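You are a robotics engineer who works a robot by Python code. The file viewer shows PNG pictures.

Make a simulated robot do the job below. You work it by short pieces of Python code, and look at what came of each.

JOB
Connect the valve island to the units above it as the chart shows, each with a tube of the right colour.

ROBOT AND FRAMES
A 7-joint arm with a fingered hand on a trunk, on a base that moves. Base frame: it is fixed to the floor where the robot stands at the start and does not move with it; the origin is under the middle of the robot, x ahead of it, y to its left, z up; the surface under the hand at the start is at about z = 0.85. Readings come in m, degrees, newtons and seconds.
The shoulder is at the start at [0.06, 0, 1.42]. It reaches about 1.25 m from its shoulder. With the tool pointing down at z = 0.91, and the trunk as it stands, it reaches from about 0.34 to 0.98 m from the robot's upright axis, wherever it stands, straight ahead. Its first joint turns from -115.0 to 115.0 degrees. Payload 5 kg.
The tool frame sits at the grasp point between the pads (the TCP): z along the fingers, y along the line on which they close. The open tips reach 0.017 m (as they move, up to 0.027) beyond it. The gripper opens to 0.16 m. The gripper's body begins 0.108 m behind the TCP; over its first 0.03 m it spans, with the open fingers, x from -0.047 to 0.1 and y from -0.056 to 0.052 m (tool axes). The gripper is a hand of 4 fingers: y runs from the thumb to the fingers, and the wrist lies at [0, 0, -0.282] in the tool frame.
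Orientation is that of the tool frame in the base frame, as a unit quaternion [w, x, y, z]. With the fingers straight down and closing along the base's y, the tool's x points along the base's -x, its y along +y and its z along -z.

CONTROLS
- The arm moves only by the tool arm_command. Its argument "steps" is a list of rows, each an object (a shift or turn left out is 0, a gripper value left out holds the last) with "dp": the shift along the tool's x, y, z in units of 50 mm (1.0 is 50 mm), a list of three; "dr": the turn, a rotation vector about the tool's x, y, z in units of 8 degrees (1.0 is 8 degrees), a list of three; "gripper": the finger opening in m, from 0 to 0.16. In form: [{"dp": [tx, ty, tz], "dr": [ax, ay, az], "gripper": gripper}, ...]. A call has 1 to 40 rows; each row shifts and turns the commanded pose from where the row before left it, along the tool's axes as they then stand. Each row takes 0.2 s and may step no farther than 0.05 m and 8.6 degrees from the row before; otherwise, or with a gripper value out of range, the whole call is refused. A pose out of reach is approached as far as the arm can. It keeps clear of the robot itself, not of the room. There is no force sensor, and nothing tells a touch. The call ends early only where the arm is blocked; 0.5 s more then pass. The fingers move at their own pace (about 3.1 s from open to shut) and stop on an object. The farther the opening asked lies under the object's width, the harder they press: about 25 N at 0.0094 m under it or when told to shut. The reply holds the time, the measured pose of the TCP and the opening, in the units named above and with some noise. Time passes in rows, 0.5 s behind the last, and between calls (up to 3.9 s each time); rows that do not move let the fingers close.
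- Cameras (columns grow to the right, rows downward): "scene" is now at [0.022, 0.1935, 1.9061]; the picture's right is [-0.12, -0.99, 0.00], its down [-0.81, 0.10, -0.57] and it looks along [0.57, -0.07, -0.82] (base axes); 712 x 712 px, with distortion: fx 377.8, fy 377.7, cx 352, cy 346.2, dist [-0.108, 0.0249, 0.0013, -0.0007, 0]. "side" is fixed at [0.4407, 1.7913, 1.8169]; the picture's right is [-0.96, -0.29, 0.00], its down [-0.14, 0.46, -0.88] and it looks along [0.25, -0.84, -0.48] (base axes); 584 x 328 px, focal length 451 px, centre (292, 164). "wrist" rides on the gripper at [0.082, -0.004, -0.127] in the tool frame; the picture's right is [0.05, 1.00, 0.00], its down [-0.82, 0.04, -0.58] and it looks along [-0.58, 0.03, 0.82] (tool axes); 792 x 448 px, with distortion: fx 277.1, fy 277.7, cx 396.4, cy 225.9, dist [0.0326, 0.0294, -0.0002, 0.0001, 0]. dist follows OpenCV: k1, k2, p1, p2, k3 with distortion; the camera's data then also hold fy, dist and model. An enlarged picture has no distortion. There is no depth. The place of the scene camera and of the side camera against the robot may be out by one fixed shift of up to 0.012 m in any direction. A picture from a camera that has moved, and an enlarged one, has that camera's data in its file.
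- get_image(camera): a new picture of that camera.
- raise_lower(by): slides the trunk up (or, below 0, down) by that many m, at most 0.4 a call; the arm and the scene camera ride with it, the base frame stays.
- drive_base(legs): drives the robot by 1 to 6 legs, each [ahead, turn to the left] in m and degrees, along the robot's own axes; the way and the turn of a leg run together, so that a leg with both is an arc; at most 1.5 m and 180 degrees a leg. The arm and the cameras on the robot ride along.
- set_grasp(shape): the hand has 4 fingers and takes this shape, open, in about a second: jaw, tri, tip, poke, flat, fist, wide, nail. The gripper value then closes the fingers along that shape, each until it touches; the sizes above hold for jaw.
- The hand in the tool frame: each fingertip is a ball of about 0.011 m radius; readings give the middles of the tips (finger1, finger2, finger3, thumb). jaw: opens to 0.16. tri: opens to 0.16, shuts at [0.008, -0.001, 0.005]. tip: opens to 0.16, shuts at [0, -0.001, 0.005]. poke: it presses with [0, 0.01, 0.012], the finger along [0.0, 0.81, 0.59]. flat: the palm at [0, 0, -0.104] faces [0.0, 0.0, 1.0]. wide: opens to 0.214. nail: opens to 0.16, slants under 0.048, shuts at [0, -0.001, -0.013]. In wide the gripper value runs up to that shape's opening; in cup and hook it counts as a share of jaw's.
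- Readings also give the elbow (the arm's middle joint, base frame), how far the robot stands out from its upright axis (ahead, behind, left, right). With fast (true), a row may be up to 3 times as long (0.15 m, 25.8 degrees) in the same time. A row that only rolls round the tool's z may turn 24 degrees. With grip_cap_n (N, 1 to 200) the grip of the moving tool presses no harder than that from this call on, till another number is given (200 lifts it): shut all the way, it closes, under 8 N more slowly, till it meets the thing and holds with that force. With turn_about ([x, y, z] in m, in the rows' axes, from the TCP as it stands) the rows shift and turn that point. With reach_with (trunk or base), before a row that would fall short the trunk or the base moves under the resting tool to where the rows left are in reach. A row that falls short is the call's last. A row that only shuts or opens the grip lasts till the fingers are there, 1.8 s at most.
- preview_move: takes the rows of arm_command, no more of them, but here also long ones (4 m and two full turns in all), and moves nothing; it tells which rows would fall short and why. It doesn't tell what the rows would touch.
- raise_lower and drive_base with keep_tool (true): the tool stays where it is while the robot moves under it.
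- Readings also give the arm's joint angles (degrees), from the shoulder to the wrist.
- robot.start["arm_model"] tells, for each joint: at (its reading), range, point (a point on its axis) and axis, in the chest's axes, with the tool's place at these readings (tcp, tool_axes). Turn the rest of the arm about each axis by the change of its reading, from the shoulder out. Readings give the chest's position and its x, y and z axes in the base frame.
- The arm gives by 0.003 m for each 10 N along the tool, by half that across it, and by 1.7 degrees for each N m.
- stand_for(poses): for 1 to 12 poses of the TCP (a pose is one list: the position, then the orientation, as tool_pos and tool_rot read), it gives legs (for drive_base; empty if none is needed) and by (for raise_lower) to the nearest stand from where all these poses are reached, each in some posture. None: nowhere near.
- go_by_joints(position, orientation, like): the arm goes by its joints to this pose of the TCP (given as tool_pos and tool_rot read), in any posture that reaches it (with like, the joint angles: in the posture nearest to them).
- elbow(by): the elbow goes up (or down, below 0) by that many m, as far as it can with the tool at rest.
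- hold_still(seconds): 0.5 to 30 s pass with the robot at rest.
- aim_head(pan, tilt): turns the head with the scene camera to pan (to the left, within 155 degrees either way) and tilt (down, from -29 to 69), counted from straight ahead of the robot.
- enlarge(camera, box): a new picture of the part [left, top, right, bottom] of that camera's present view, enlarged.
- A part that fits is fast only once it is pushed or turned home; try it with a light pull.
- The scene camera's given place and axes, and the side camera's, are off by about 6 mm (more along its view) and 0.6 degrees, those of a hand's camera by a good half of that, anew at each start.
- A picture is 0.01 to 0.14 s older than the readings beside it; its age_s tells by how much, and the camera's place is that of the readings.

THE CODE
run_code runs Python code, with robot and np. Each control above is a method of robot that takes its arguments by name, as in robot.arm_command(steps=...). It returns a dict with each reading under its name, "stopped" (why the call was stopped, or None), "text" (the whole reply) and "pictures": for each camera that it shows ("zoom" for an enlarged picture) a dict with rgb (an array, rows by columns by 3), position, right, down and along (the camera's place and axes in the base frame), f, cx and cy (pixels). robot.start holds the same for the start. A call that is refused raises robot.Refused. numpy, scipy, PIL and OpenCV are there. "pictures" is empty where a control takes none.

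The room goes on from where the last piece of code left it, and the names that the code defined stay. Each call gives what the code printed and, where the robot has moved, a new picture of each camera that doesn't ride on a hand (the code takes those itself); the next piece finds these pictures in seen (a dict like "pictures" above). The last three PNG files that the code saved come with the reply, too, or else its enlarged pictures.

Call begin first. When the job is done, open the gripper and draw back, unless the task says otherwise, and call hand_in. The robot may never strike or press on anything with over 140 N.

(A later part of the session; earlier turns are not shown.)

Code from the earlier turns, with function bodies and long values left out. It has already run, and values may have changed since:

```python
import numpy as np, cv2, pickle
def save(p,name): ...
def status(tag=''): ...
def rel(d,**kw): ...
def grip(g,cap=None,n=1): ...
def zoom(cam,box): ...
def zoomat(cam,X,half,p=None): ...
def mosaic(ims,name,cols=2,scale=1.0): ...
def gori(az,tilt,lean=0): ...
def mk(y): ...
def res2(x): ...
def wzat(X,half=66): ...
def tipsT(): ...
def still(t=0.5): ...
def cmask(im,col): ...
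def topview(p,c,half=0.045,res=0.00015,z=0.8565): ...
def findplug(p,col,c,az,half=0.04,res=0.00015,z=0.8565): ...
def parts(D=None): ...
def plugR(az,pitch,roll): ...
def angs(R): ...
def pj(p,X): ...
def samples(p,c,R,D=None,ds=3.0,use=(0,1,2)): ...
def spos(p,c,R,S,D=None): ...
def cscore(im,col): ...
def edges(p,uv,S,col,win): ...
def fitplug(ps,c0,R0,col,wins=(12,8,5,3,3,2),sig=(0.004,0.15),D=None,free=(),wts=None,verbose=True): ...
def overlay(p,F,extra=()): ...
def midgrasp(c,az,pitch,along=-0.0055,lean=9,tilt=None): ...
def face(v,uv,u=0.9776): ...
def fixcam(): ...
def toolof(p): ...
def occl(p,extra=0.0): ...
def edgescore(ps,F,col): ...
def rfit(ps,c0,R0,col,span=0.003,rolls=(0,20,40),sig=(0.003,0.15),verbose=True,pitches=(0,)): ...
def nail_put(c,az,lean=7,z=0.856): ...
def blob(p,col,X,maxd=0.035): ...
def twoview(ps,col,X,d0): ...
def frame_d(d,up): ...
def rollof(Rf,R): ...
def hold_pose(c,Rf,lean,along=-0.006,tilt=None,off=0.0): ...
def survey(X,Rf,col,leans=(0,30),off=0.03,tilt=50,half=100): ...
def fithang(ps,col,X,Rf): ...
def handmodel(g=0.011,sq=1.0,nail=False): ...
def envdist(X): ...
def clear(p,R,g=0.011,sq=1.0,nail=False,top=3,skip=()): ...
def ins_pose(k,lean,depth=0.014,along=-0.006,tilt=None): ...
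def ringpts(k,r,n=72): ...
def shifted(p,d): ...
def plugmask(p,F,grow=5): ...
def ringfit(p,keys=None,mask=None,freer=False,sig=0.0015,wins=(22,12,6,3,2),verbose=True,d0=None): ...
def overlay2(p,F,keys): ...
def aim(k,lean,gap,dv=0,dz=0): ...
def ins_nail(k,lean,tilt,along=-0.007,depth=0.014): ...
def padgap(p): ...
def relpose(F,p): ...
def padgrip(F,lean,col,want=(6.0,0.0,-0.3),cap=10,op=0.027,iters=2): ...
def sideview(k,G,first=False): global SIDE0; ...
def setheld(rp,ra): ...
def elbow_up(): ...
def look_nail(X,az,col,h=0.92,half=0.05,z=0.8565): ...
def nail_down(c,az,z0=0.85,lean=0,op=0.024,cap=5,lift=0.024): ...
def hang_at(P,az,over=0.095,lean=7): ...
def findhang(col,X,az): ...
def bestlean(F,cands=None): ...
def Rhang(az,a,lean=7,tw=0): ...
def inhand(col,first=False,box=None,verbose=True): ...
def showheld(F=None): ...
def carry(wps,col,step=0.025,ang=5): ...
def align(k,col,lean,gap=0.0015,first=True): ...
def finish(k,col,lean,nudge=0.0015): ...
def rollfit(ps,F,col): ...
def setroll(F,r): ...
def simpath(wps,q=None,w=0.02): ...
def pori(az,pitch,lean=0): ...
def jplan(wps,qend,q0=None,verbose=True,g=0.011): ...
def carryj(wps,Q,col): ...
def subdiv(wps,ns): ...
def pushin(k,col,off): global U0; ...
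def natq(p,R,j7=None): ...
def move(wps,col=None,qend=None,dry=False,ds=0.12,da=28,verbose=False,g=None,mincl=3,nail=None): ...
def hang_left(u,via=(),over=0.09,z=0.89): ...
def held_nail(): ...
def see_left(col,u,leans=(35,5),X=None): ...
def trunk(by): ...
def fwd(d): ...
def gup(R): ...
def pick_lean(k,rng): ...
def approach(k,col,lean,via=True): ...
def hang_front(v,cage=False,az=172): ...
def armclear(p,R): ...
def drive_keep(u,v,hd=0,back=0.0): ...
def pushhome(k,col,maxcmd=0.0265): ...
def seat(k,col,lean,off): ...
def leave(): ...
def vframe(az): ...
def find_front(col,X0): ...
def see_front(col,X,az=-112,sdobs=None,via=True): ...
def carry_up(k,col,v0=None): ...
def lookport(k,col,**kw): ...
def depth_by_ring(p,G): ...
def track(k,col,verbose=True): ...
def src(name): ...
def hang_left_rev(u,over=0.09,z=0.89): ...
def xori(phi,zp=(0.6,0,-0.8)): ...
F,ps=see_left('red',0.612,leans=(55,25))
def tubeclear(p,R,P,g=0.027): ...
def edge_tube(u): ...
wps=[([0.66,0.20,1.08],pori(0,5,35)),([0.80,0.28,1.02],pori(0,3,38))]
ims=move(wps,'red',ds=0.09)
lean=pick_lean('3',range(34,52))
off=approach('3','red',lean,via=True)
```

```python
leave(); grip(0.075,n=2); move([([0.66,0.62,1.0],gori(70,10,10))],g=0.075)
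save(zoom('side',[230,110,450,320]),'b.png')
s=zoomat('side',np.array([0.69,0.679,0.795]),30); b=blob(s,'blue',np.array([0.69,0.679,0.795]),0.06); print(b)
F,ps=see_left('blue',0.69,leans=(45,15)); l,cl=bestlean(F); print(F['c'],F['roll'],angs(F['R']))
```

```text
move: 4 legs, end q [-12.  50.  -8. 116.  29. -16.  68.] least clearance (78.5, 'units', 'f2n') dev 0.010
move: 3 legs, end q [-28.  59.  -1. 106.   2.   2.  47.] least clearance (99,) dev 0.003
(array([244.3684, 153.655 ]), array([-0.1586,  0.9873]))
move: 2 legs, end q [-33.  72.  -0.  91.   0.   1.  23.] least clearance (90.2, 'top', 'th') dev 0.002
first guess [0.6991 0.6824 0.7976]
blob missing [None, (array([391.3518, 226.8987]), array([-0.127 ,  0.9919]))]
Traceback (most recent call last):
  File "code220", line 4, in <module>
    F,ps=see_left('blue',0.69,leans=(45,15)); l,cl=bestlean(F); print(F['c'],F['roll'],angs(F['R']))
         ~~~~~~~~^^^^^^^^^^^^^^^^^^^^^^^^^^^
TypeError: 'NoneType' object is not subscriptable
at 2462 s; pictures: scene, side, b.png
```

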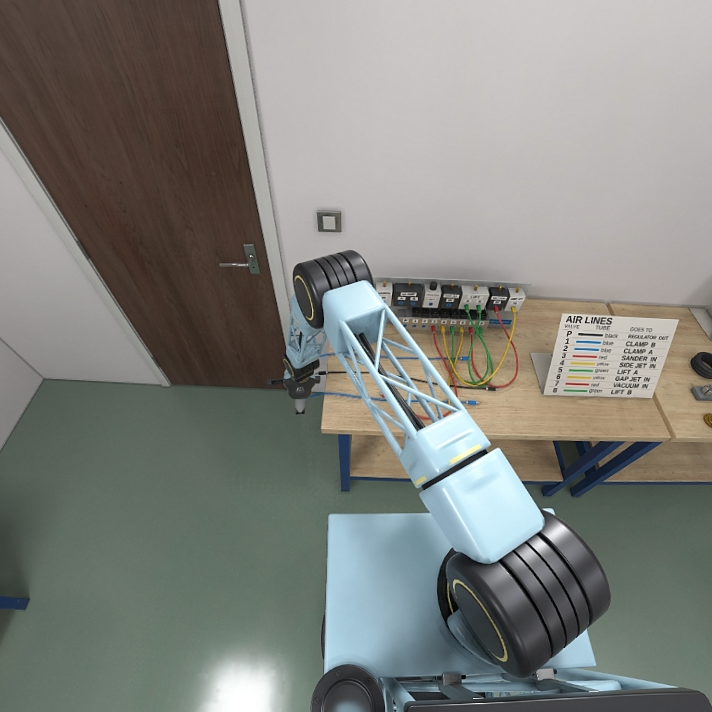

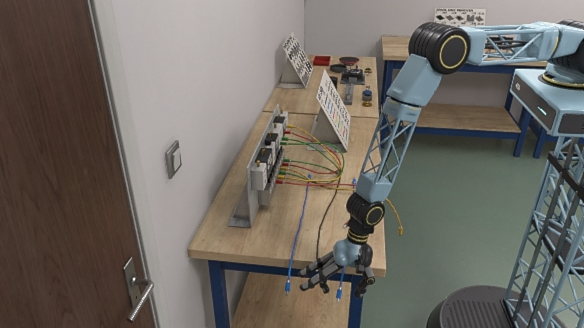

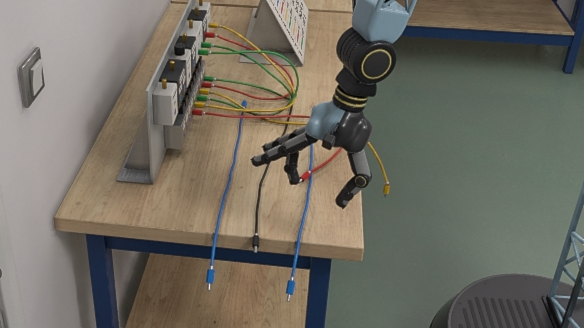

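```python
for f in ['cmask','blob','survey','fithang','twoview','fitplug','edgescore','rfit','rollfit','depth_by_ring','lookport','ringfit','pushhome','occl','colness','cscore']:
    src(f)
X=np.array([0.6991,0.6824,0.7976]); w=occl(wzat(X,90),0.002); m=cmask(w['rgb'],'blue'); mosaic([w,np.dstack([m*255]*3).astype(np.uint8)],'a.png',cols=1)
```

```text
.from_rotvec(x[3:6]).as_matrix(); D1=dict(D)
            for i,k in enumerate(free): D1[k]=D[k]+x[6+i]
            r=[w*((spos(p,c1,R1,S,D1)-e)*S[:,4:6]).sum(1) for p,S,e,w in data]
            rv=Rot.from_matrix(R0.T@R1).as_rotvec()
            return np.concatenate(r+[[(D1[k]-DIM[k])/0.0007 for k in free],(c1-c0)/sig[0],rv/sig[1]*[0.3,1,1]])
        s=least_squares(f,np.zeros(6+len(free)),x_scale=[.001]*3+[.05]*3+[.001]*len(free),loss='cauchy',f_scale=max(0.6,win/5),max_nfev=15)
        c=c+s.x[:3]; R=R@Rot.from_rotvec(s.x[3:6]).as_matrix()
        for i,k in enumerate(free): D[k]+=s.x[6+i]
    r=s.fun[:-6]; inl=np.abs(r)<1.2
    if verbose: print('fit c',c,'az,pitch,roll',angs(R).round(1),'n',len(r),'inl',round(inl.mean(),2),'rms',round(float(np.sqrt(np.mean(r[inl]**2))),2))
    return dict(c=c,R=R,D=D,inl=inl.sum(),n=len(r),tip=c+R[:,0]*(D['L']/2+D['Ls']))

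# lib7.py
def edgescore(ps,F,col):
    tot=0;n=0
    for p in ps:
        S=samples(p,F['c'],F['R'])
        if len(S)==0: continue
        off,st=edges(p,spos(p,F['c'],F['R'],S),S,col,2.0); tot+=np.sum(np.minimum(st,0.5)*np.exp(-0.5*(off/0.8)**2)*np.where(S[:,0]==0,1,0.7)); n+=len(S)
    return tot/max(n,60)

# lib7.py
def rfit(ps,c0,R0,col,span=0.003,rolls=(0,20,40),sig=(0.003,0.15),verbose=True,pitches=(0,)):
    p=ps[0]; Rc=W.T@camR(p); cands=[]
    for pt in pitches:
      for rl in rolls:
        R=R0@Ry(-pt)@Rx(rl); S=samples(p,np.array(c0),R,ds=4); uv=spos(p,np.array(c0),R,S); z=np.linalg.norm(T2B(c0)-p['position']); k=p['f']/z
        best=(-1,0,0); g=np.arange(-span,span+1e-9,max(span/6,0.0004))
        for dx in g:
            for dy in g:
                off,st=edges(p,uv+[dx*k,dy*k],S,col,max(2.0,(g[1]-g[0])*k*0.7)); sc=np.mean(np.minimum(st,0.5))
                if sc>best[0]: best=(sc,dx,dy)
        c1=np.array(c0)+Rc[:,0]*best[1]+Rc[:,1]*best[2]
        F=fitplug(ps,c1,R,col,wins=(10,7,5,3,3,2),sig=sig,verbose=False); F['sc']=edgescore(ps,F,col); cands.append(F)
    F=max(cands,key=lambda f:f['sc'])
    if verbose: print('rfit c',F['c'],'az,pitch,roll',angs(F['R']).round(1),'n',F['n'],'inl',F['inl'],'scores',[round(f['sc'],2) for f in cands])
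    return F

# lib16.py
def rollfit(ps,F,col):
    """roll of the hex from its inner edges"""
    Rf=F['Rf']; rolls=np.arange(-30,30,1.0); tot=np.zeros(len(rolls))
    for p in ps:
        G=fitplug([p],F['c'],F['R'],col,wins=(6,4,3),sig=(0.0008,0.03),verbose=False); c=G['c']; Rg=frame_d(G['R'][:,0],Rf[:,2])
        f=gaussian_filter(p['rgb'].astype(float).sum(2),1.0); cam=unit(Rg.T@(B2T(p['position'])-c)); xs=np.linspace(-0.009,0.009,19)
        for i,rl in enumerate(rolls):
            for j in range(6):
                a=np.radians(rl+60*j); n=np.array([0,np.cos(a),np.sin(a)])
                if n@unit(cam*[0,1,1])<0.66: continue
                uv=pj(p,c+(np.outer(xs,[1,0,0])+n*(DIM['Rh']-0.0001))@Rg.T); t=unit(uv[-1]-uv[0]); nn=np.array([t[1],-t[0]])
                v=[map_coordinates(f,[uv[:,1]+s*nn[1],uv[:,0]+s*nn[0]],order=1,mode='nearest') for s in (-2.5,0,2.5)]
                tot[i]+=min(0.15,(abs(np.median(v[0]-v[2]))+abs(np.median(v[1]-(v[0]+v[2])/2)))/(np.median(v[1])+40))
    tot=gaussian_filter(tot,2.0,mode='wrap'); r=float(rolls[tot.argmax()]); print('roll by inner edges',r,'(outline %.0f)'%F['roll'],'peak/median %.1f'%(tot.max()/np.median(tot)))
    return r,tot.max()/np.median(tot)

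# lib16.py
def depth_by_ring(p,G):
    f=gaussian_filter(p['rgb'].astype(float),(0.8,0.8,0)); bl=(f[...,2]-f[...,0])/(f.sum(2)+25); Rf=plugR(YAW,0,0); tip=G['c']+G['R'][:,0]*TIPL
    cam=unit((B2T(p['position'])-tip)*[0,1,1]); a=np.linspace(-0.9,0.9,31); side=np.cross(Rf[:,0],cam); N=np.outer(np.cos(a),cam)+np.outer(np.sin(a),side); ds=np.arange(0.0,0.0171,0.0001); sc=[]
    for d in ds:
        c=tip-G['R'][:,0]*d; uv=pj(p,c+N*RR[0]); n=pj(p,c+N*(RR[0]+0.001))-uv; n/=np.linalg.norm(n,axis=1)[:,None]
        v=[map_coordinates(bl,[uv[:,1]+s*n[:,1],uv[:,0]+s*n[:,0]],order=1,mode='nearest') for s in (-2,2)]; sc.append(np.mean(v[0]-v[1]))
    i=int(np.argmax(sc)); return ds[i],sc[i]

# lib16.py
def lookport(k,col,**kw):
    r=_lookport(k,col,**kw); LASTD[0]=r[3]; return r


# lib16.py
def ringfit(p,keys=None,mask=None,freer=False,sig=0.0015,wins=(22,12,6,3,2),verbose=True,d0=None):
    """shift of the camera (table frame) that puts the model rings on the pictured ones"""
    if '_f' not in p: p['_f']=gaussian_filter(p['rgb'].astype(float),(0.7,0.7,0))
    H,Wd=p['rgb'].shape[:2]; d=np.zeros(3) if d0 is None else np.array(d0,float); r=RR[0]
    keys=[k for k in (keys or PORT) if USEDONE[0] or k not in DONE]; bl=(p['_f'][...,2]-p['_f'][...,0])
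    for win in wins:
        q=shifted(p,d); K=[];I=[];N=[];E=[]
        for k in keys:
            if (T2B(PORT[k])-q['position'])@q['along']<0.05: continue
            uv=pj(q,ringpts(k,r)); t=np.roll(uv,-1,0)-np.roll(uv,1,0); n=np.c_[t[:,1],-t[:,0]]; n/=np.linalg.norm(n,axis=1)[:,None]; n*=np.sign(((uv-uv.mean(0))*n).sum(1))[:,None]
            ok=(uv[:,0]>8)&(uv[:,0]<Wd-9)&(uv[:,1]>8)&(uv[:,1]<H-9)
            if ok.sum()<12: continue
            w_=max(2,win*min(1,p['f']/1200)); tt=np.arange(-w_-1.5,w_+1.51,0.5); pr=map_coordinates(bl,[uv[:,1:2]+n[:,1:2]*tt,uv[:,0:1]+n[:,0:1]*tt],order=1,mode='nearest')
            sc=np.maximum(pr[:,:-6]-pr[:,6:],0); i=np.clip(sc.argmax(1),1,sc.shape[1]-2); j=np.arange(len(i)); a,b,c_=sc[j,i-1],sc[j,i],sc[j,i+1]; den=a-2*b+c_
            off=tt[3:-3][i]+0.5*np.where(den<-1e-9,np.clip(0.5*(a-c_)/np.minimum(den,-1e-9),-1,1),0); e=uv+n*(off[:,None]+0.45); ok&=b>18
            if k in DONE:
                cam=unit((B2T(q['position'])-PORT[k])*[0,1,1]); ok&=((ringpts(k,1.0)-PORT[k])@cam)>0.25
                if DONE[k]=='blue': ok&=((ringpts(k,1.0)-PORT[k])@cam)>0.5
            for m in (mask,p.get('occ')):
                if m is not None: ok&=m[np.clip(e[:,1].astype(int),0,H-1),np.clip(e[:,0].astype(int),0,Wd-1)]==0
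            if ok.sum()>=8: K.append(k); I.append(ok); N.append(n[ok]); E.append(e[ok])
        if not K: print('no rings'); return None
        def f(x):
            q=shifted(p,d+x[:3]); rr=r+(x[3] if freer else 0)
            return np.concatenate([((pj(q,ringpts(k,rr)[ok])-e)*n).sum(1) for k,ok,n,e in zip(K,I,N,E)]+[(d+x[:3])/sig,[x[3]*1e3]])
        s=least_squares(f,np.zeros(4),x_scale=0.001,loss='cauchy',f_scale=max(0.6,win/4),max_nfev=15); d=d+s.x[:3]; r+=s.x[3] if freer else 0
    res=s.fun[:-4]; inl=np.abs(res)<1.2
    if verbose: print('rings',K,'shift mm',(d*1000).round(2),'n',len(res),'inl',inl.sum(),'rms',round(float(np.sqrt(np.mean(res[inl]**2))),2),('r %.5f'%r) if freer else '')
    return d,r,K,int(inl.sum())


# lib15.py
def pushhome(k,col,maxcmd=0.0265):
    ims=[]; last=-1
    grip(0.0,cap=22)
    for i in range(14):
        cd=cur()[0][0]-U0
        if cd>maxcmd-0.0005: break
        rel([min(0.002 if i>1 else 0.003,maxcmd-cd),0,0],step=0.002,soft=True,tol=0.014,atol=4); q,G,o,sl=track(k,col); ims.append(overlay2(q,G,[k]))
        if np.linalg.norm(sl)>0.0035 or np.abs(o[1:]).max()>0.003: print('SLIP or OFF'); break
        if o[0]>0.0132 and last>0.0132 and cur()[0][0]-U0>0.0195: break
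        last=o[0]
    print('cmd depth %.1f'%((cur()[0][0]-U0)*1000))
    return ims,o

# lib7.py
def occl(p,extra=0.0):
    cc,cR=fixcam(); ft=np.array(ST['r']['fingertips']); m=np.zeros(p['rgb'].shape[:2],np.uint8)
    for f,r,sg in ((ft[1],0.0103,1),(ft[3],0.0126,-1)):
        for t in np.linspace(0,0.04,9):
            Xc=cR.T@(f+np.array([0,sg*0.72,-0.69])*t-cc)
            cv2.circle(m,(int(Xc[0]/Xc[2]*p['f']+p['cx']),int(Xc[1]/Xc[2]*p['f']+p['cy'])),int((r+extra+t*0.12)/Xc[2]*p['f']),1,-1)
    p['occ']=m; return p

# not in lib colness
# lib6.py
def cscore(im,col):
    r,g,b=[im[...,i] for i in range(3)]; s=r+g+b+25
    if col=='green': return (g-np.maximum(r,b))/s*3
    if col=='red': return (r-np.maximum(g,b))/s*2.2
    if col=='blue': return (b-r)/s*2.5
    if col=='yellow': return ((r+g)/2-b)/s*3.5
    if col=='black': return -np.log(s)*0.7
at 2462 s; pictures: a.png
```

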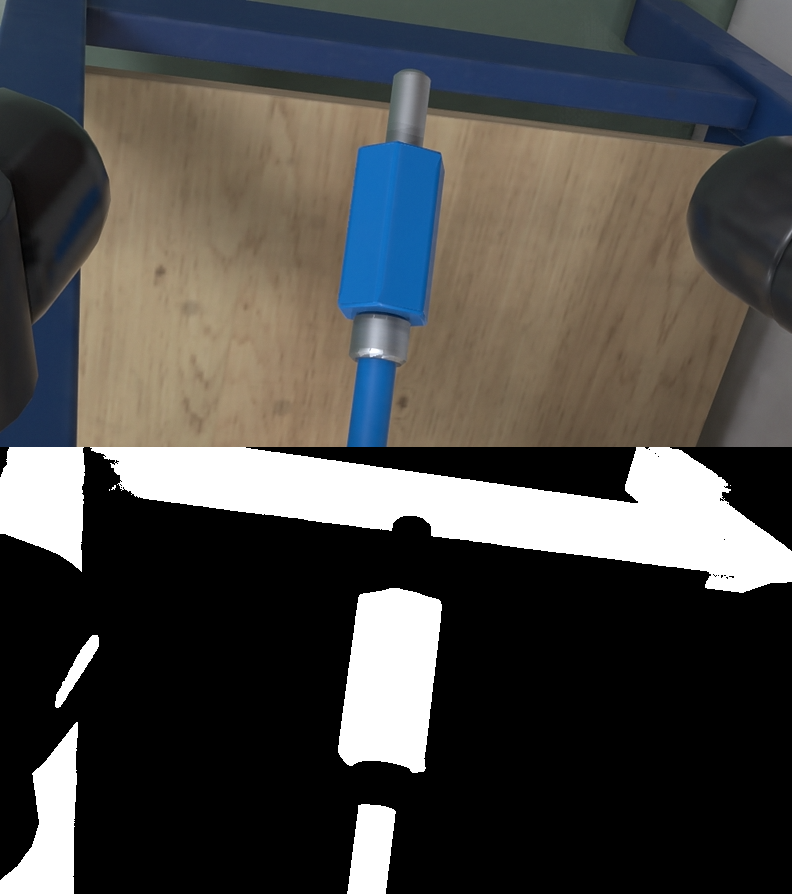

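```python
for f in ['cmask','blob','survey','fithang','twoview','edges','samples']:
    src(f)
im=w['rgb']
for nm,(x,y) in dict(plugL=(360,230),plugC=(400,230),plugR=(433,230),tube=(372,400),bar=(300,50),bar2=(600,90),leg=(30,50),leg2=(60,400),leg3=(680,20)).items():
    px=im[y-2:y+3,x-2:x+3].reshape(-1,3).mean(0); print(nm,px.round(0),cv2.cvtColor(px.astype(np.uint8)[None,None],cv2.COLOR_RGB2HSV)[0,0])
```

```text
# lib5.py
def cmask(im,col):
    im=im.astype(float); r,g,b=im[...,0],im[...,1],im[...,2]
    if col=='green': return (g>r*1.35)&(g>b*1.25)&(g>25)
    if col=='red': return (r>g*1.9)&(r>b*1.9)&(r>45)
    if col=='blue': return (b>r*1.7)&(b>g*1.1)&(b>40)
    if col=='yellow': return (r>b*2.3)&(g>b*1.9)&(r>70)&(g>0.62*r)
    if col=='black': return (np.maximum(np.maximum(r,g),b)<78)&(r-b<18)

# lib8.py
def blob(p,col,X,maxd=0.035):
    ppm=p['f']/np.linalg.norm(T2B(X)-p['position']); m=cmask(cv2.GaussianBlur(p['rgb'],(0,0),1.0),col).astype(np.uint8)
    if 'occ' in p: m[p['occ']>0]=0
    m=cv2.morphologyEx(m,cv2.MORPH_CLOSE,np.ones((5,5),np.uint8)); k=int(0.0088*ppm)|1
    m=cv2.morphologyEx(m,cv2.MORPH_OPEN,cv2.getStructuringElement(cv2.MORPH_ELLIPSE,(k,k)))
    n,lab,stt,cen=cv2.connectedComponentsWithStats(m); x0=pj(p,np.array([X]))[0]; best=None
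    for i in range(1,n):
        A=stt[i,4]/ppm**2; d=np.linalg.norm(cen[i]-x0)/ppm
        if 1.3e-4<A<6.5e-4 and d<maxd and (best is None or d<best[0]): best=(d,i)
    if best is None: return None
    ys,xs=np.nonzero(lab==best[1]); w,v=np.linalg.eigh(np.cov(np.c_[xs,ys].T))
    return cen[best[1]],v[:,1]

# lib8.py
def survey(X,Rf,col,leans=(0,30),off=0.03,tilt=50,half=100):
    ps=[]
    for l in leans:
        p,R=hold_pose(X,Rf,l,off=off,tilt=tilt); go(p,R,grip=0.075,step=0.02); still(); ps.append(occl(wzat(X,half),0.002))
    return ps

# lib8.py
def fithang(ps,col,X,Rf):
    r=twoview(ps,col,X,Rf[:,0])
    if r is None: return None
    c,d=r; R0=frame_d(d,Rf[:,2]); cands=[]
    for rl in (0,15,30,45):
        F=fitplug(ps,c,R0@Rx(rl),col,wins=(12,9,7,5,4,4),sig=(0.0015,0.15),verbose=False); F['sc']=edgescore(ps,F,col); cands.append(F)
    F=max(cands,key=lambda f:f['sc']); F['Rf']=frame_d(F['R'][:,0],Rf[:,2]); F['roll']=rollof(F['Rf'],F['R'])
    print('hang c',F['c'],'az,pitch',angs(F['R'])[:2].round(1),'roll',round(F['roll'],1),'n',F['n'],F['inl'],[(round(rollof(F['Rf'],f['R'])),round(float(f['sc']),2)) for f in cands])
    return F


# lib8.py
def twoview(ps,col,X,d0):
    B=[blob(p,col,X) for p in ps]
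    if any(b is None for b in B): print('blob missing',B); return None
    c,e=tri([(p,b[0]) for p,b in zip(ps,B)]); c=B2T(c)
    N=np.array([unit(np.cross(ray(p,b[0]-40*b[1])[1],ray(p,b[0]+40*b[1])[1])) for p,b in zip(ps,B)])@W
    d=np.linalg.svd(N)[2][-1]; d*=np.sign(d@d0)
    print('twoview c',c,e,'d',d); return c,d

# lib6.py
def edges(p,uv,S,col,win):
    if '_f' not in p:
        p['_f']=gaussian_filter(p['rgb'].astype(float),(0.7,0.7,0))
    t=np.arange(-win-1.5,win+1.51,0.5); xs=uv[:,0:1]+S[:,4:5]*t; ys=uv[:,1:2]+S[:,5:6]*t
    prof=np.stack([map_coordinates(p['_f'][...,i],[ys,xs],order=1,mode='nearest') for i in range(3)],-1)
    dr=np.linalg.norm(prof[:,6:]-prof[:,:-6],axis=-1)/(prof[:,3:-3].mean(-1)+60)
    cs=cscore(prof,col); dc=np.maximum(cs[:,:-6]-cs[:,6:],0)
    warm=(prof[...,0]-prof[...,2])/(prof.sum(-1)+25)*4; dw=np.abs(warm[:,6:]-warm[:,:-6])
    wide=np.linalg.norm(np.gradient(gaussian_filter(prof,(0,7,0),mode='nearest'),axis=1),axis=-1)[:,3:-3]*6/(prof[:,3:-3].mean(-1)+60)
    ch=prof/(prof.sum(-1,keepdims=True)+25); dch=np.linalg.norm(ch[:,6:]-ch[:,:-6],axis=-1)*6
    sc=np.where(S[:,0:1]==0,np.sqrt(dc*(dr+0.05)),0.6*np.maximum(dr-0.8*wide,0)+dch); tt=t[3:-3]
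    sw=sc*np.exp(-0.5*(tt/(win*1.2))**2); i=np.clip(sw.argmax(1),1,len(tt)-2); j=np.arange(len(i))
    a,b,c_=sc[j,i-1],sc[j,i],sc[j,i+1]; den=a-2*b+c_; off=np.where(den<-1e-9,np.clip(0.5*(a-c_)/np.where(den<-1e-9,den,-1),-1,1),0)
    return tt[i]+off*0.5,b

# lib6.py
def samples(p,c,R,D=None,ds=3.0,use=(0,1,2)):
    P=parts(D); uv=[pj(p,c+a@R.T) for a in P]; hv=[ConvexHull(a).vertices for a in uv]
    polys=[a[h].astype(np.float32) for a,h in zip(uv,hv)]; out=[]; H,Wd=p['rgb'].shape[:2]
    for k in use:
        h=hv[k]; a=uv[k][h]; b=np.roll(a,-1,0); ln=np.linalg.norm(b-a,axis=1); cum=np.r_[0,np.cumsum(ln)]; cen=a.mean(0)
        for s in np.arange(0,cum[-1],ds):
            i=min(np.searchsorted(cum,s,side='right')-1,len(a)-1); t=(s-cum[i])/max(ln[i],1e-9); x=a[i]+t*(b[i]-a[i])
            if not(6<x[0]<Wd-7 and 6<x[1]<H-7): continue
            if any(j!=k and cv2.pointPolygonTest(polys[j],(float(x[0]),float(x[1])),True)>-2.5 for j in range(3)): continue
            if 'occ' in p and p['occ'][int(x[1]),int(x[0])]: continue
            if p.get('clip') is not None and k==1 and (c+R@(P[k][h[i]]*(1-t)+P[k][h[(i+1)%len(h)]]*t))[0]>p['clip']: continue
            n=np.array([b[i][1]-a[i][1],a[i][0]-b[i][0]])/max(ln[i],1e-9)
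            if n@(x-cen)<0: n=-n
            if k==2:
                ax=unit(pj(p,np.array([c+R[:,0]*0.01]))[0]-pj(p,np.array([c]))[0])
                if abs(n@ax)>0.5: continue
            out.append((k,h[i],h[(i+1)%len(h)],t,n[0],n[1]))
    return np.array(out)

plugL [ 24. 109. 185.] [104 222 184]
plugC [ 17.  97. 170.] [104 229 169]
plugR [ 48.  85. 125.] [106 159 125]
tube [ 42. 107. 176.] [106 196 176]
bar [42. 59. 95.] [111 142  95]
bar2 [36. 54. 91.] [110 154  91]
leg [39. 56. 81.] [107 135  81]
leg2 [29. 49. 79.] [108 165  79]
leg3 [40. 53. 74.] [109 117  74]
at 2462 s; pictures: none, as the robot has not moved
```

```python
_cm0=cmask
def cmask(im,col):
    if col!='blue': return _cm0(im,col)
    im=im.astype(float); r,g,b=im[...,0],im[...,1],im[...,2]
    return (b>r*2.0)&(b-r>64)&(g-r>30)&(b>g*1.1)
Rf=plugR(88,-42,0); ps=survey(X,Rf,'blue',leans=(15,45)); F=fithang(ps,'blue',X,Rf); r,pk=rollfit(ps,F,'blue')
if pk>3: setroll(F,r)
mosaic([overlay(p,F) for p in ps],'a.png',cols=1); l,cl=bestlean(F); print(F['c'],F['roll'],angs(F['R']))
```

```text
twoview c [0.698  0.6818 0.7969] [0.0004, 0.0004] d [ 0.1329  0.7007 -0.701 ]
hang c [0.6988 0.6803 0.796 ] az,pitch [ 82.1 -40. ] roll 4.4 n 381 331 [(12, 0.26), (12, 0.26), (4, 0.31), (23, 0.26)]
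roll by inner edges 2.0 (outline 4) peak/median 17.6
lean (28.0, 0, (23.5, 'top', 'thp'))
[0.6988 0.6803 0.796 ] 2.0 [ 82.1166 -40.0381  -1.9349]
at 2466 s; pictures: scene, side, a.png
```

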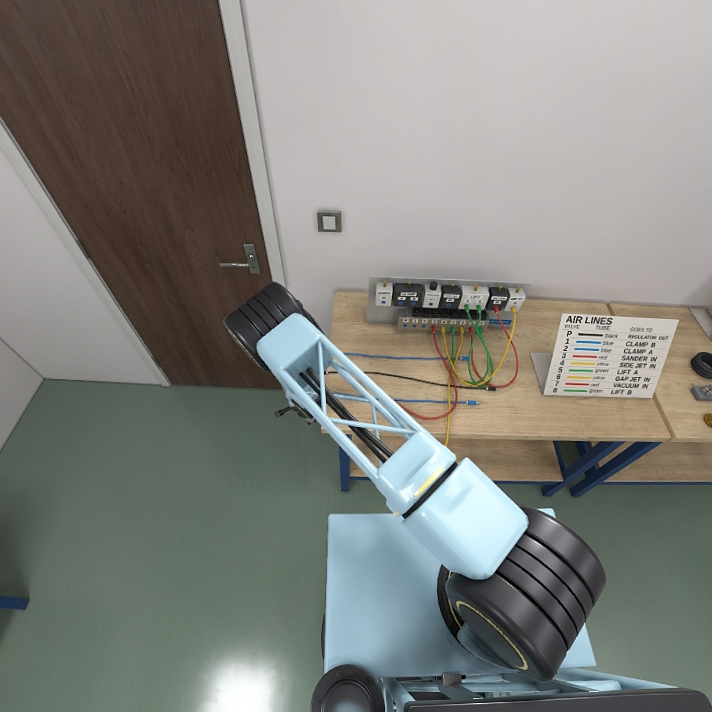

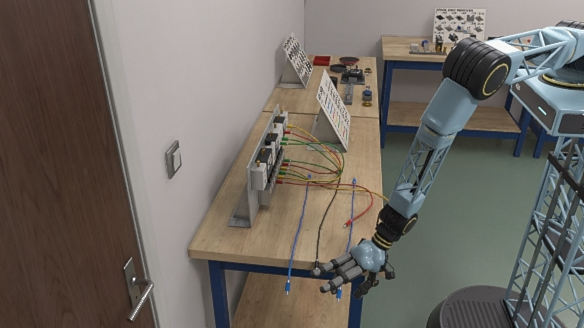

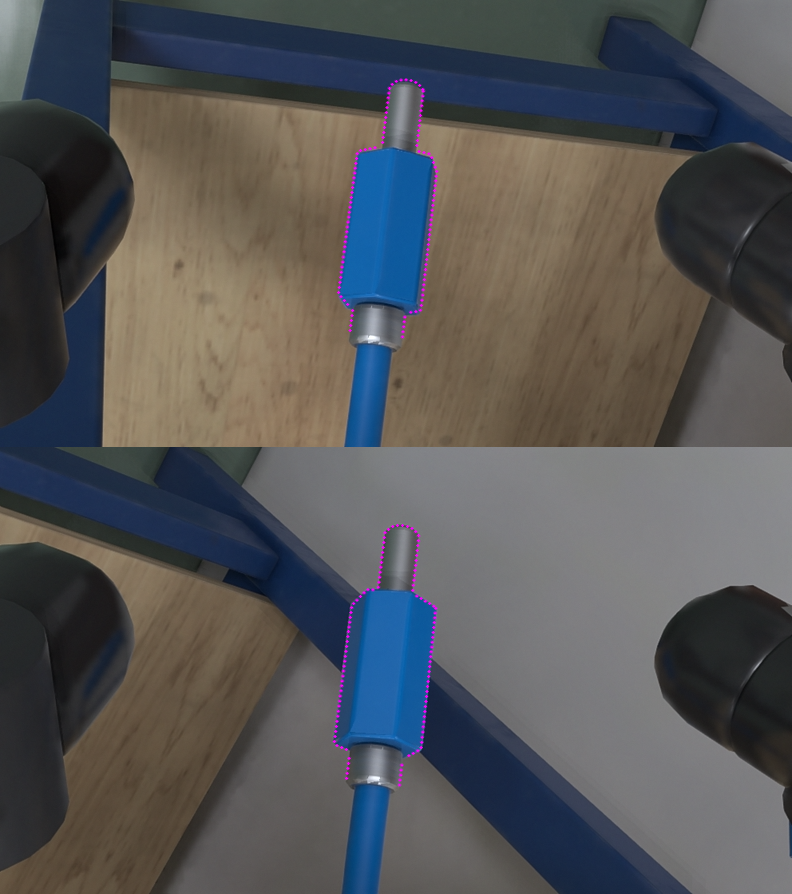

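```python
p,R=hold_pose(F['c'],F['Rf'],l); print(tubeclear(p,R,np.array([[0.77,v,0.852] for v in np.arange(0.55,0.645,0.01)])))
ims=padgrip(F,l,'blue',cap=18); rel([0,0.02,0.08],step=0.015); a,Fh=inhand('blue'); mosaic(ims+[overlay(a,Fh)],'a.png',cols=1); status()
```

```text
(np.float64(16.9), 'f3p')
open pinch: plug at [ 6.9 -1.3  1.4] [  0.   -0.6 -29.9] two-view [ 5.8 -0.6  1.2] score 0.26
open pinch: plug at [ 6.  -0.6 -0.1] [  0.1  -0.7 -29.7] two-view [6.3 0.6 0.3] score 0.27
held (along,left,up) [5.1 0.5 1.1] yaw,pitch,roll [  3.1  -1.4 -25. ] open 0.0075 sc 0.23 144/160
held (along,left,up) [5.2 0.4 0.9] yaw,pitch,roll [  2.9   0.5 -26.5] open 0.0077 sc 0.22 128/161
 T [0.697  0.697  0.8838] z [ 0.348  0.267 -0.898] x [-0.305  0.939  0.161] open 0.0077 q [-29.1, 73.9, -0.1, 93.9, -11.9, -14.0, 27.9] t 2473.5
at 2474 s; pictures: scene, side, a.png
```

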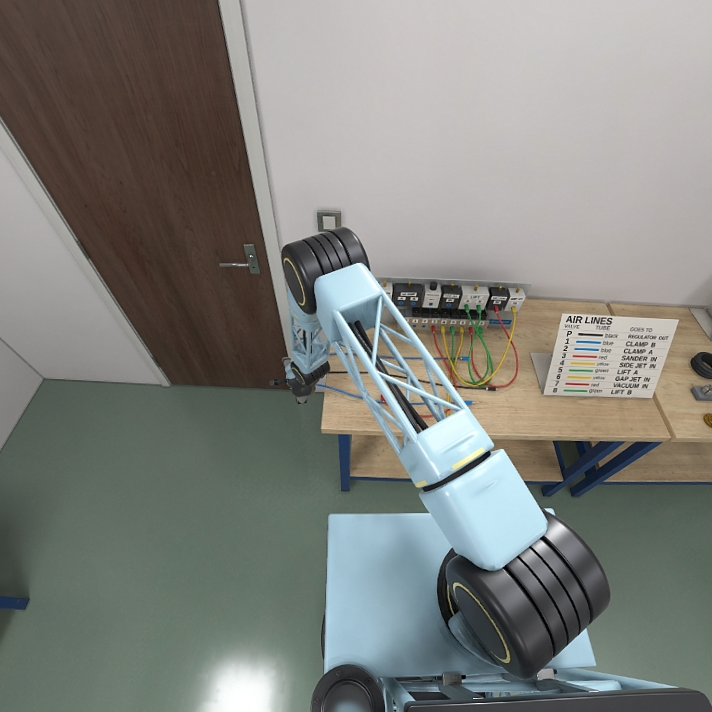

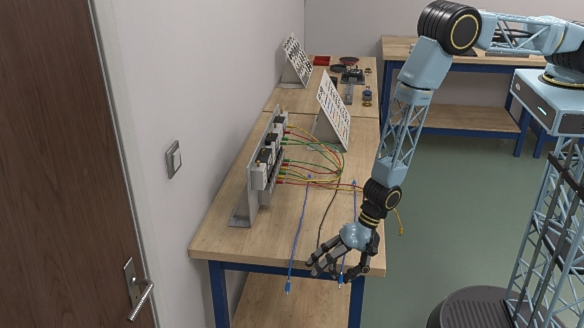

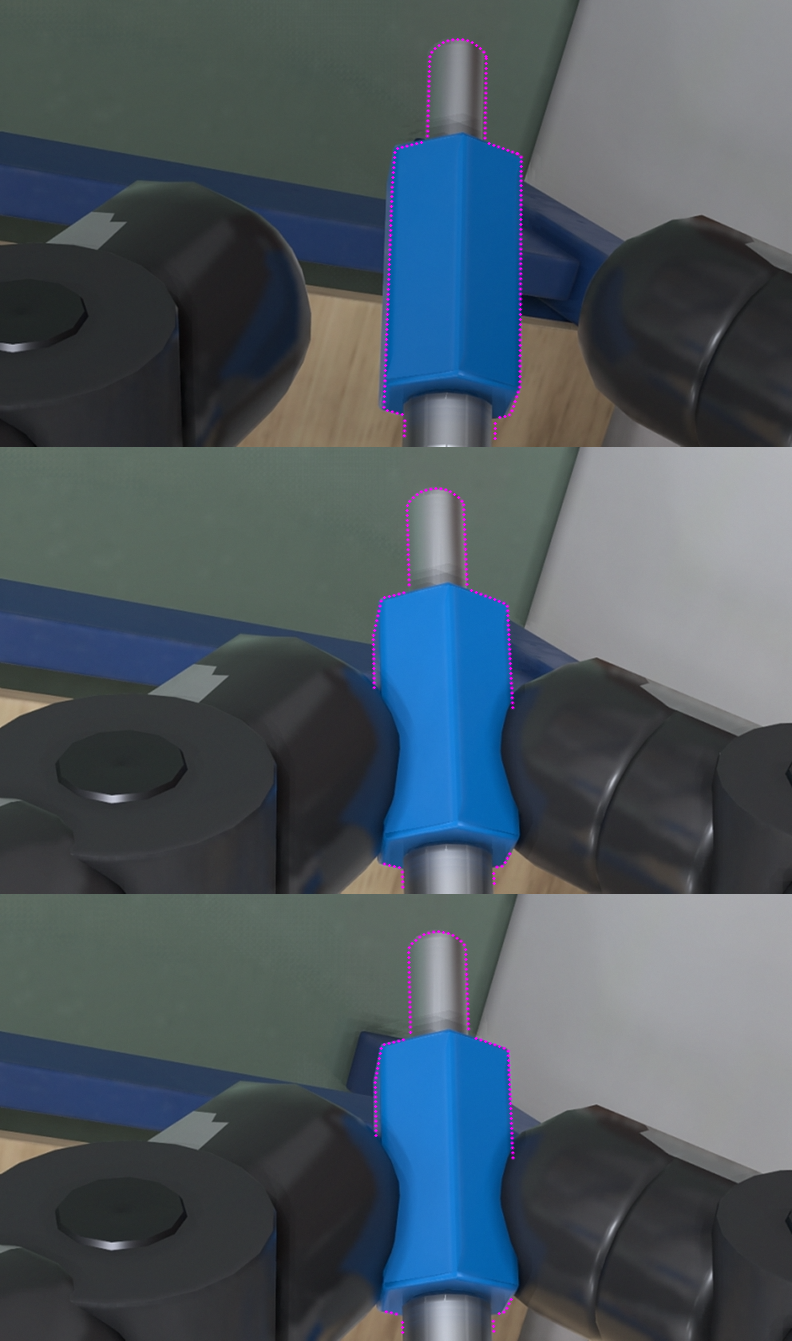

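```python
wps=[([0.70,0.84,0.93],pori(85,-10,30)),([0.80,0.97,0.95],pori(72,0,35))]
ims=move(wps,'blue'); mosaic(ims,'a.png',scale=0.6); save(zoom('side',[230,110,450,320]),'b.png')
```

```text
move: 4 legs, end q [-37.  87.   2.  65. -16. -34.  56.] least clearance (78.0, 'top', 'thp') dev 0.004
held (along,left,up) [4.8 0.5 1.7] yaw,pitch,roll [  3.    3.2 -25. ] open 0.0077 sc 0.33 190/202
held (along,left,up) [4.8 0.6 1.5] yaw,pitch,roll [  2.8   3.9 -24.8] open 0.0078 sc 0.33 183/193
at 2483 s; pictures: scene, side, a.png, b.png
```

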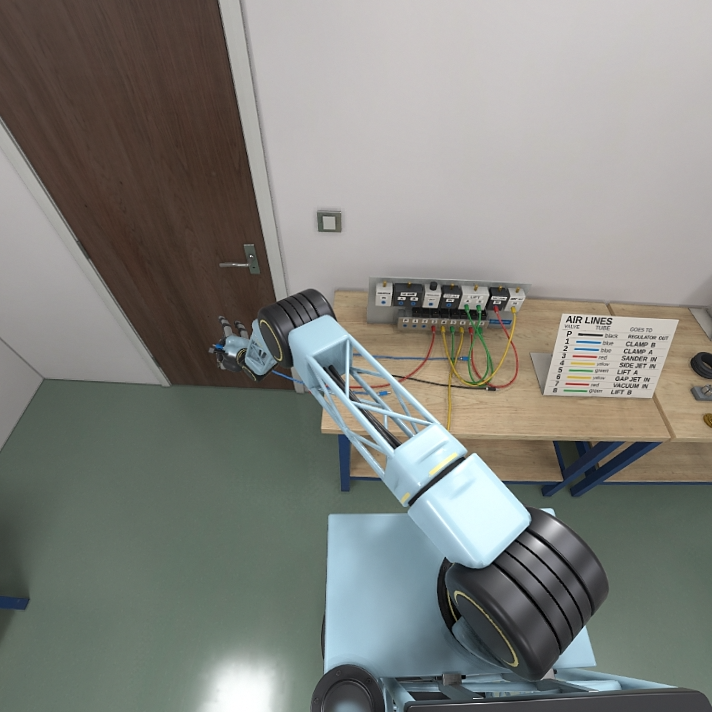

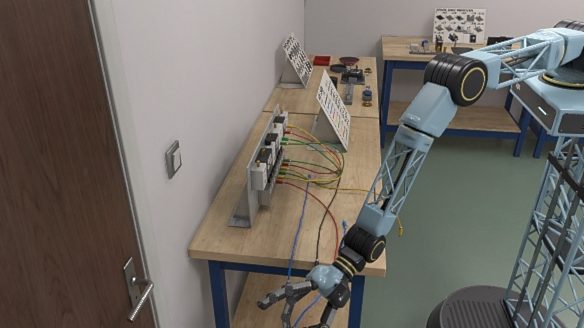

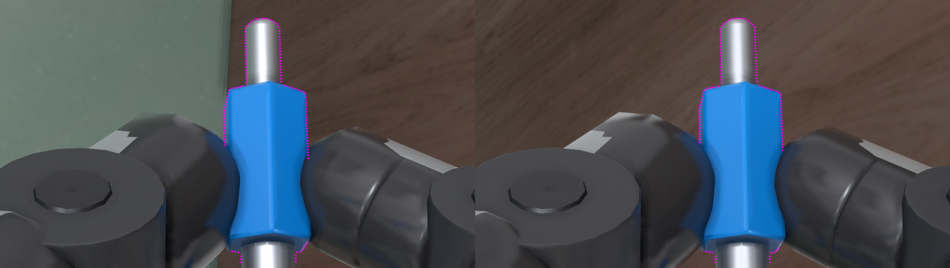

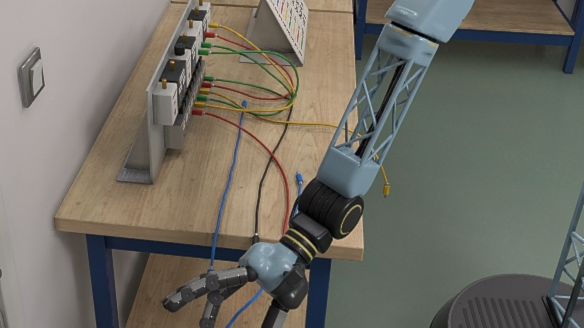

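```python
wps=[([0.95,0.74,1.0],pori(42,0,38)),([0.86,0.60,1.0],pori(25,0,38)),([0.83,0.45,1.0],pori(10,0,40)),([0.83,0.34,1.0],pori(0,0,40))]
ims=move(wps,'blue'); mosaic(ims,'a.png',scale=0.6); save(zoom('side',[230,110,450,320]),'b.png')
```

```text
move: 8 legs, end q [-10.  74.   4. 103.  40. -64.  39.] least clearance (88.5, 'units', 'f1') dev 0.002
held (along,left,up) [5.4 0.5 0.3] yaw,pitch,roll [  2.4   4.5 -25.4] open 0.0078 sc 0.29 155/168
held (along,left,up) [5.4 0.5 0.4] yaw,pitch,roll [  2.7   4.9 -25.3] open 0.0078 sc 0.33 185/192
held (along,left,up) [5.5 0.1 0.2] yaw,pitch,roll [ 3.6  5.7 29.4] open 0.0077 sc 0.24 152/178
held (along,left,up) [5.5 0.6 0.4] yaw,pitch,roll [  2.    6.  -29.8] open 0.0072 sc 0.27 184/200
at 2501 s; pictures: scene, side, a.png, b.png
```

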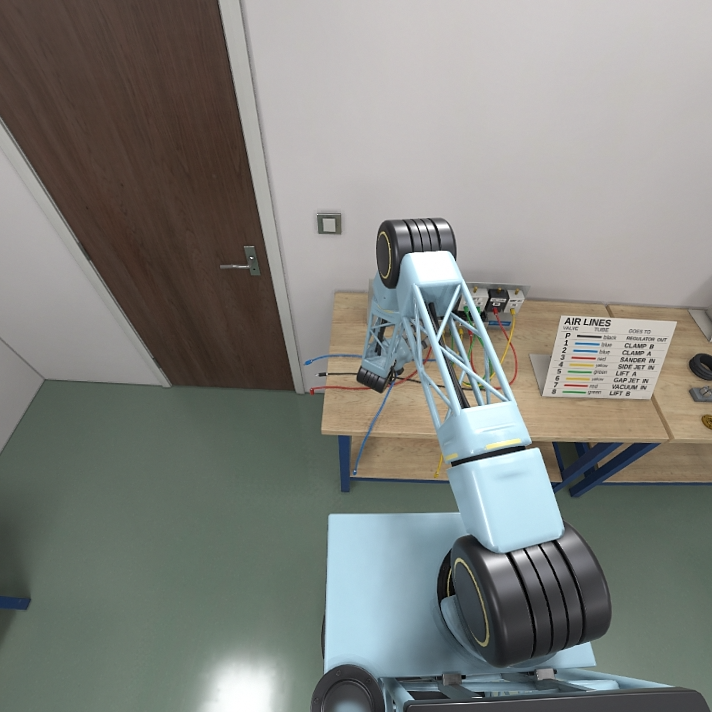

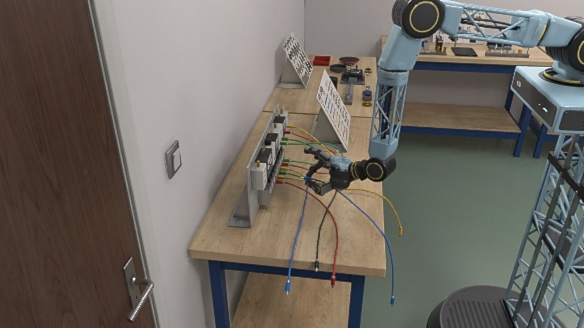

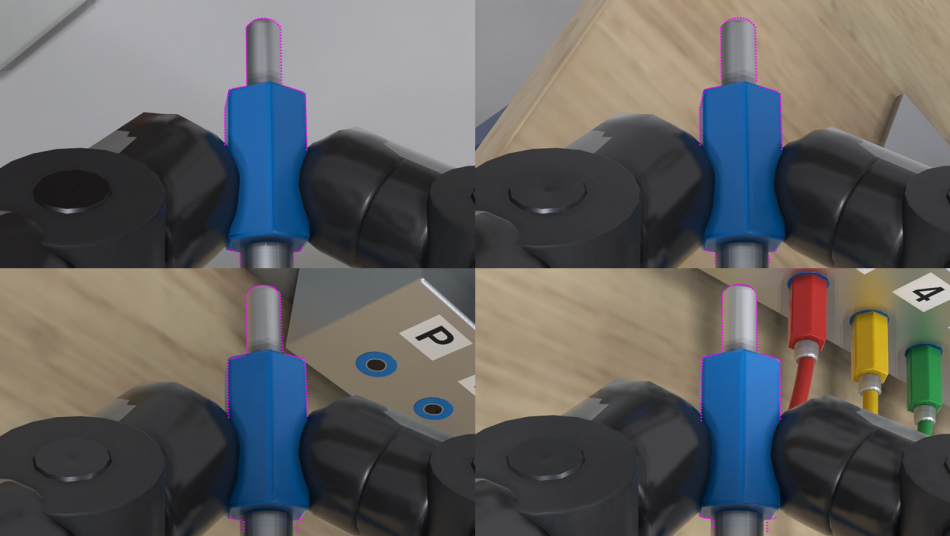

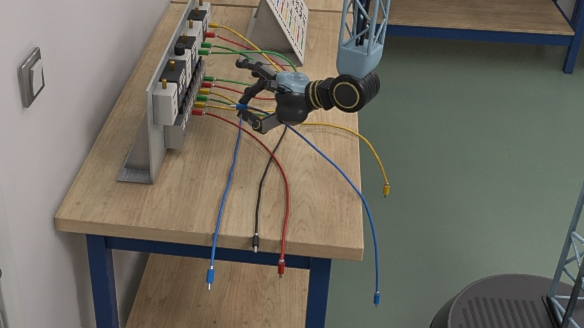

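```python
lean=pick_lean('2',range(36,52)); off=approach('2','blue',lean,via=True); print(off)
```

```text
lean 42 [(2.4, 'island', 'thn'), (4.3, 'plug3', 'f2n'), (7.7, 'sol', 'f1'), (8.3, 'units', 'f1')]
move: 1 legs, end q [ -6.  82.   5.  88.  47. -58.  29.] least clearance (52.8, 'top', 'thp') dev 0.002
held (along,left,up) [5.6 0.7 0. ] yaw,pitch,roll [  2.    7.1 -30. ] open 0.0072 sc 0.25 179/198
held (along,left,up) [5.6 0.7 0. ] yaw,pitch,roll [ 2.2  6.2 29.9] open 0.0072 sc 0.26 175/201
spare [0.0306, 0.0958, 0.0049] [-0.0301, 0.0937, 0.0041] [(2.4, 'island', 'thn'), (4.6, 'plug3', 'f2n'), (8.0, 'units', 'f1'), (8.1, 'sol', 'f1')]
held (along,left,up) [ 5.4  0.4 -0.1] yaw,pitch,roll [ 3.3  6.2 29. ] open 0.0074 sc 0.26 145/161
rings ['P', '1', '2', '3', '4', '5', '6', '7', '8'] shift mm [-0.53  1.21  0.71] n 372 inl 320 rms 0.67 
rings ['2', '3', '4'] shift mm [-0.35  1.28  0.49] n 131 inl 107 rms 0.42 
tip - port (u,v,z) mm [-6.95  0.83 -0.52] az,pitch [ 0.8 -0.4] t 2514.1
held (along,left,up) [ 5.5  0.2 -0.3] yaw,pitch,roll [ 4.   6.5 29. ] open 0.0074 sc 0.27 146/166
rings ['P', '1', '2', '3', '4', '5', '6', '7', '8'] shift mm [ 0.12  0.7  -0.95] n 366 inl 317 rms 0.54 
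rings ['1', '2', '3', '4'] shift mm [ 0.3   0.81 -1.13] n 141 inl 110 rms 0.36 
tip - port (u,v,z) mm [-0.82 -0.76  0.56] az,pitch [ 1.5 -0.7] t 2517.4
held (along,left,up) [ 5.5  0.2 -0.4] yaw,pitch,roll [ 4.   6.8 28.9] open 0.0074 sc 0.27 144/166
rings ['P', '1', '2', '3', '4', '5', '6', '7', '8'] shift mm [-0.08 -0.59  0.96] n 364 inl 288 rms 0.66 
rings ['1', '2', '3', '4'] shift mm [ 0.   -0.51  0.77] n 137 inl 107 rms 0.42 
tip - port (u,v,z) mm [-1.33 -0.29  0.08] az,pitch [ 1.8 -0.6] t 2519.3
 T [0.9419 0.2486 0.8985] z [ 0.754 -0.464 -0.466] x [0.656 0.484 0.579] open 0.0074 q [-3.0, 88.3, 2.8, 75.0, 45.6, -51.4, 25.2] t 2519.3
rings ['P', '1', '2', '3', 'SAN'] shift mm [-8.12 13.4   7.76] n 286 inl 178 rms 0.5 
[-0.0013 -0.0003  0.0001]
at 2522 s; pictures: scene, side, a.png
```

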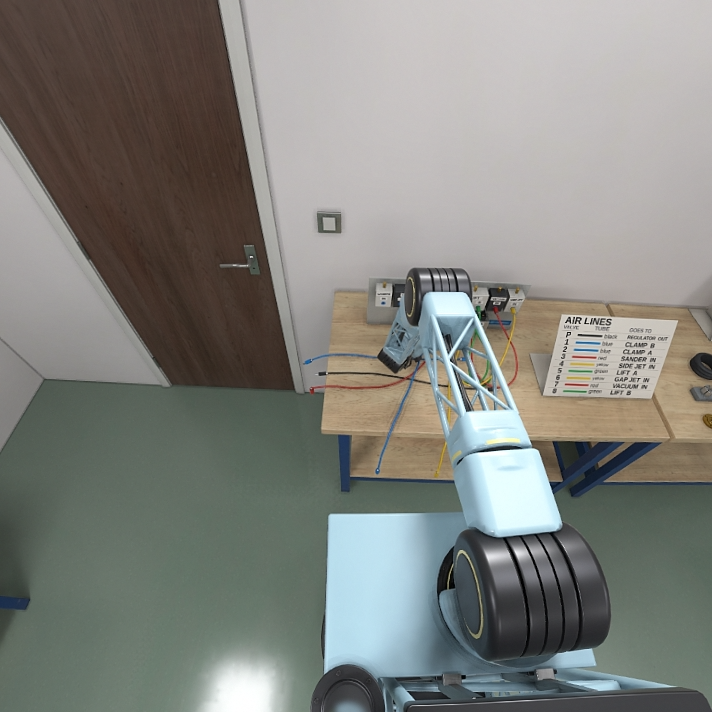

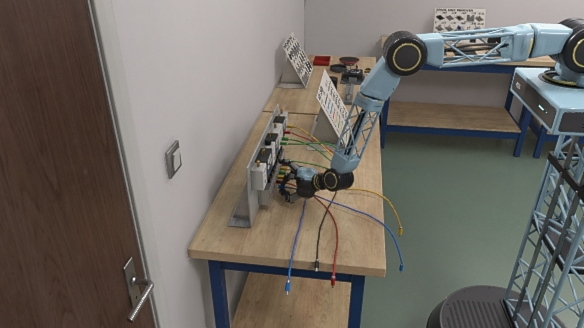

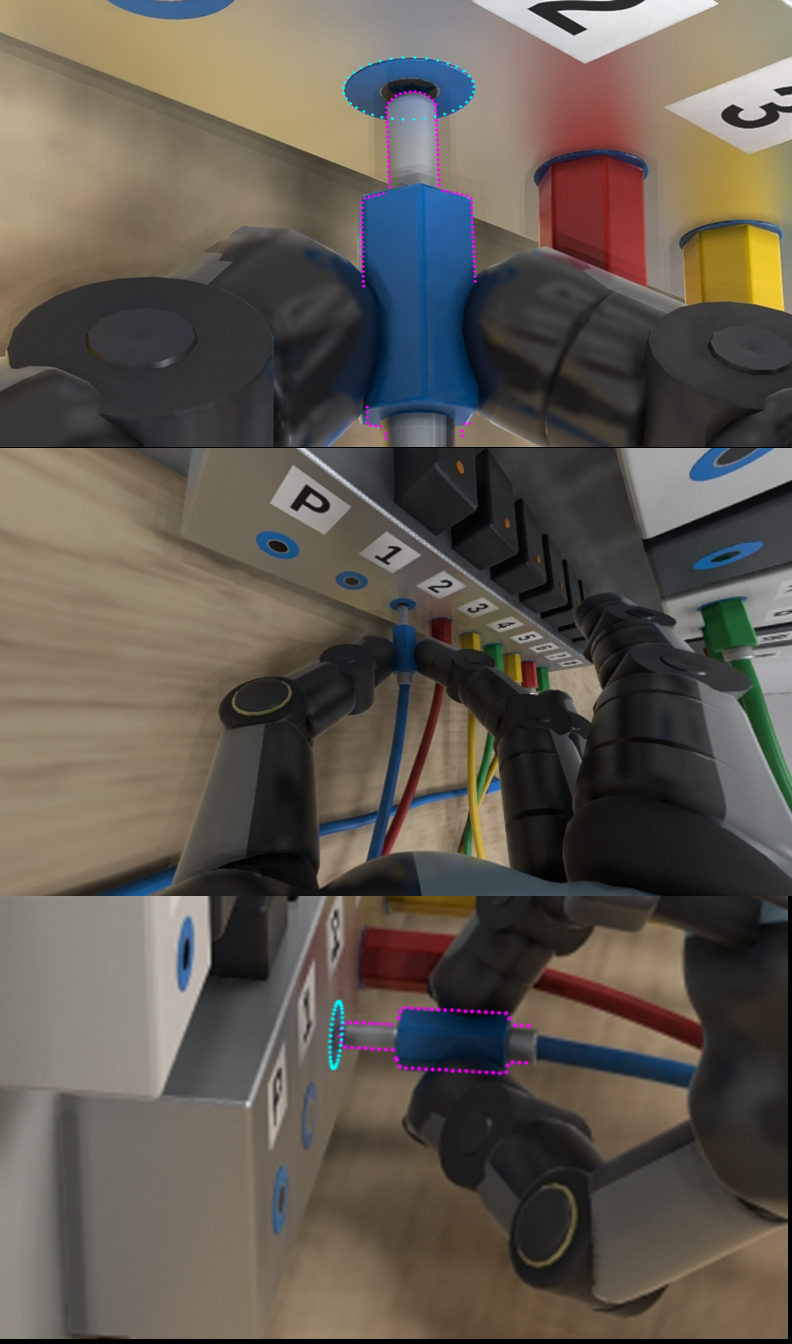

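```python
seat('2','blue',lean,off)
```

```text
depth 2.6 own ring 2.6 (0.27) tip v,z [-0.2 -0.3] az,pitch [ 0.8 -1.8] slip [-0.  -0.1  0.1] cmd 3.0 sc 0.29 open 0.0074
depth 6.2 own ring 15.0 (0.25) tip v,z [0.5 1.4] az,pitch [1.8 1.7] slip [-0.5  1.   0.7] cmd 7.5 sc 0.33 open 0.0074
depth 7.5 own ring 7.9 (0.23) tip v,z [-0.2  0.7] az,pitch [-0.5  0. ] slip [-0.7  0.7  0.6] cmd 10.5 sc 0.35 open 0.0075
depth 9.0 own ring 9.2 (0.23) tip v,z [-0.5  0.3] az,pitch [-0.8 -0.1] slip [-1.   0.6  0.8] cmd 13.5 sc 0.36 open 0.0076
depth 15.3 own ring 14.9 (0.18) tip v,z [-0.2 -0.3] az,pitch [ 1.  -0.9] slip [2.  0.1 0.6] cmd 15.5 sc 0.26 open 0.0075
depth 14.8 own ring 14.9 (0.19) tip v,z [-0.8  0. ] az,pitch [-1.2 -0.4] slip [0.3 0.3 0.4] cmd 17.5 sc 0.34 open 0.0077
depth 15.6 own ring 15.3 (0.19) tip v,z [-0.4  0.5] az,pitch [2.8 3.9] slip [ 0.7 -0.8 -0.8] cmd 19.5 sc 0.31 open 0.0077
depth 14.9 own ring 14.9 (0.20) tip v,z [-0.6  0.1] az,pitch [-1.1 -0.4] slip [-0.5  0.9  1. ] cmd 21.5 sc 0.34 open 0.0077
cmd depth 21.5
depth 14.8 own ring 15.0 (0.20) tip v,z [ 0.  -0.3] az,pitch [ 2.1 -1.2] slip [1.  0.4 0.2] cmd 10.3 sc 0.23 open 0.0075
{'8': 'green', '7': 'red', 'VAC': 'red', '6': 'yellow', '5': 'green', 'LB': 'green', '4': 'yellow', 'LA': 'green', 'SIDE': 'yellow', '3': 'red', '2': 'blue'}
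at 2540 s; pictures: scene, side, b.png, a.png
```

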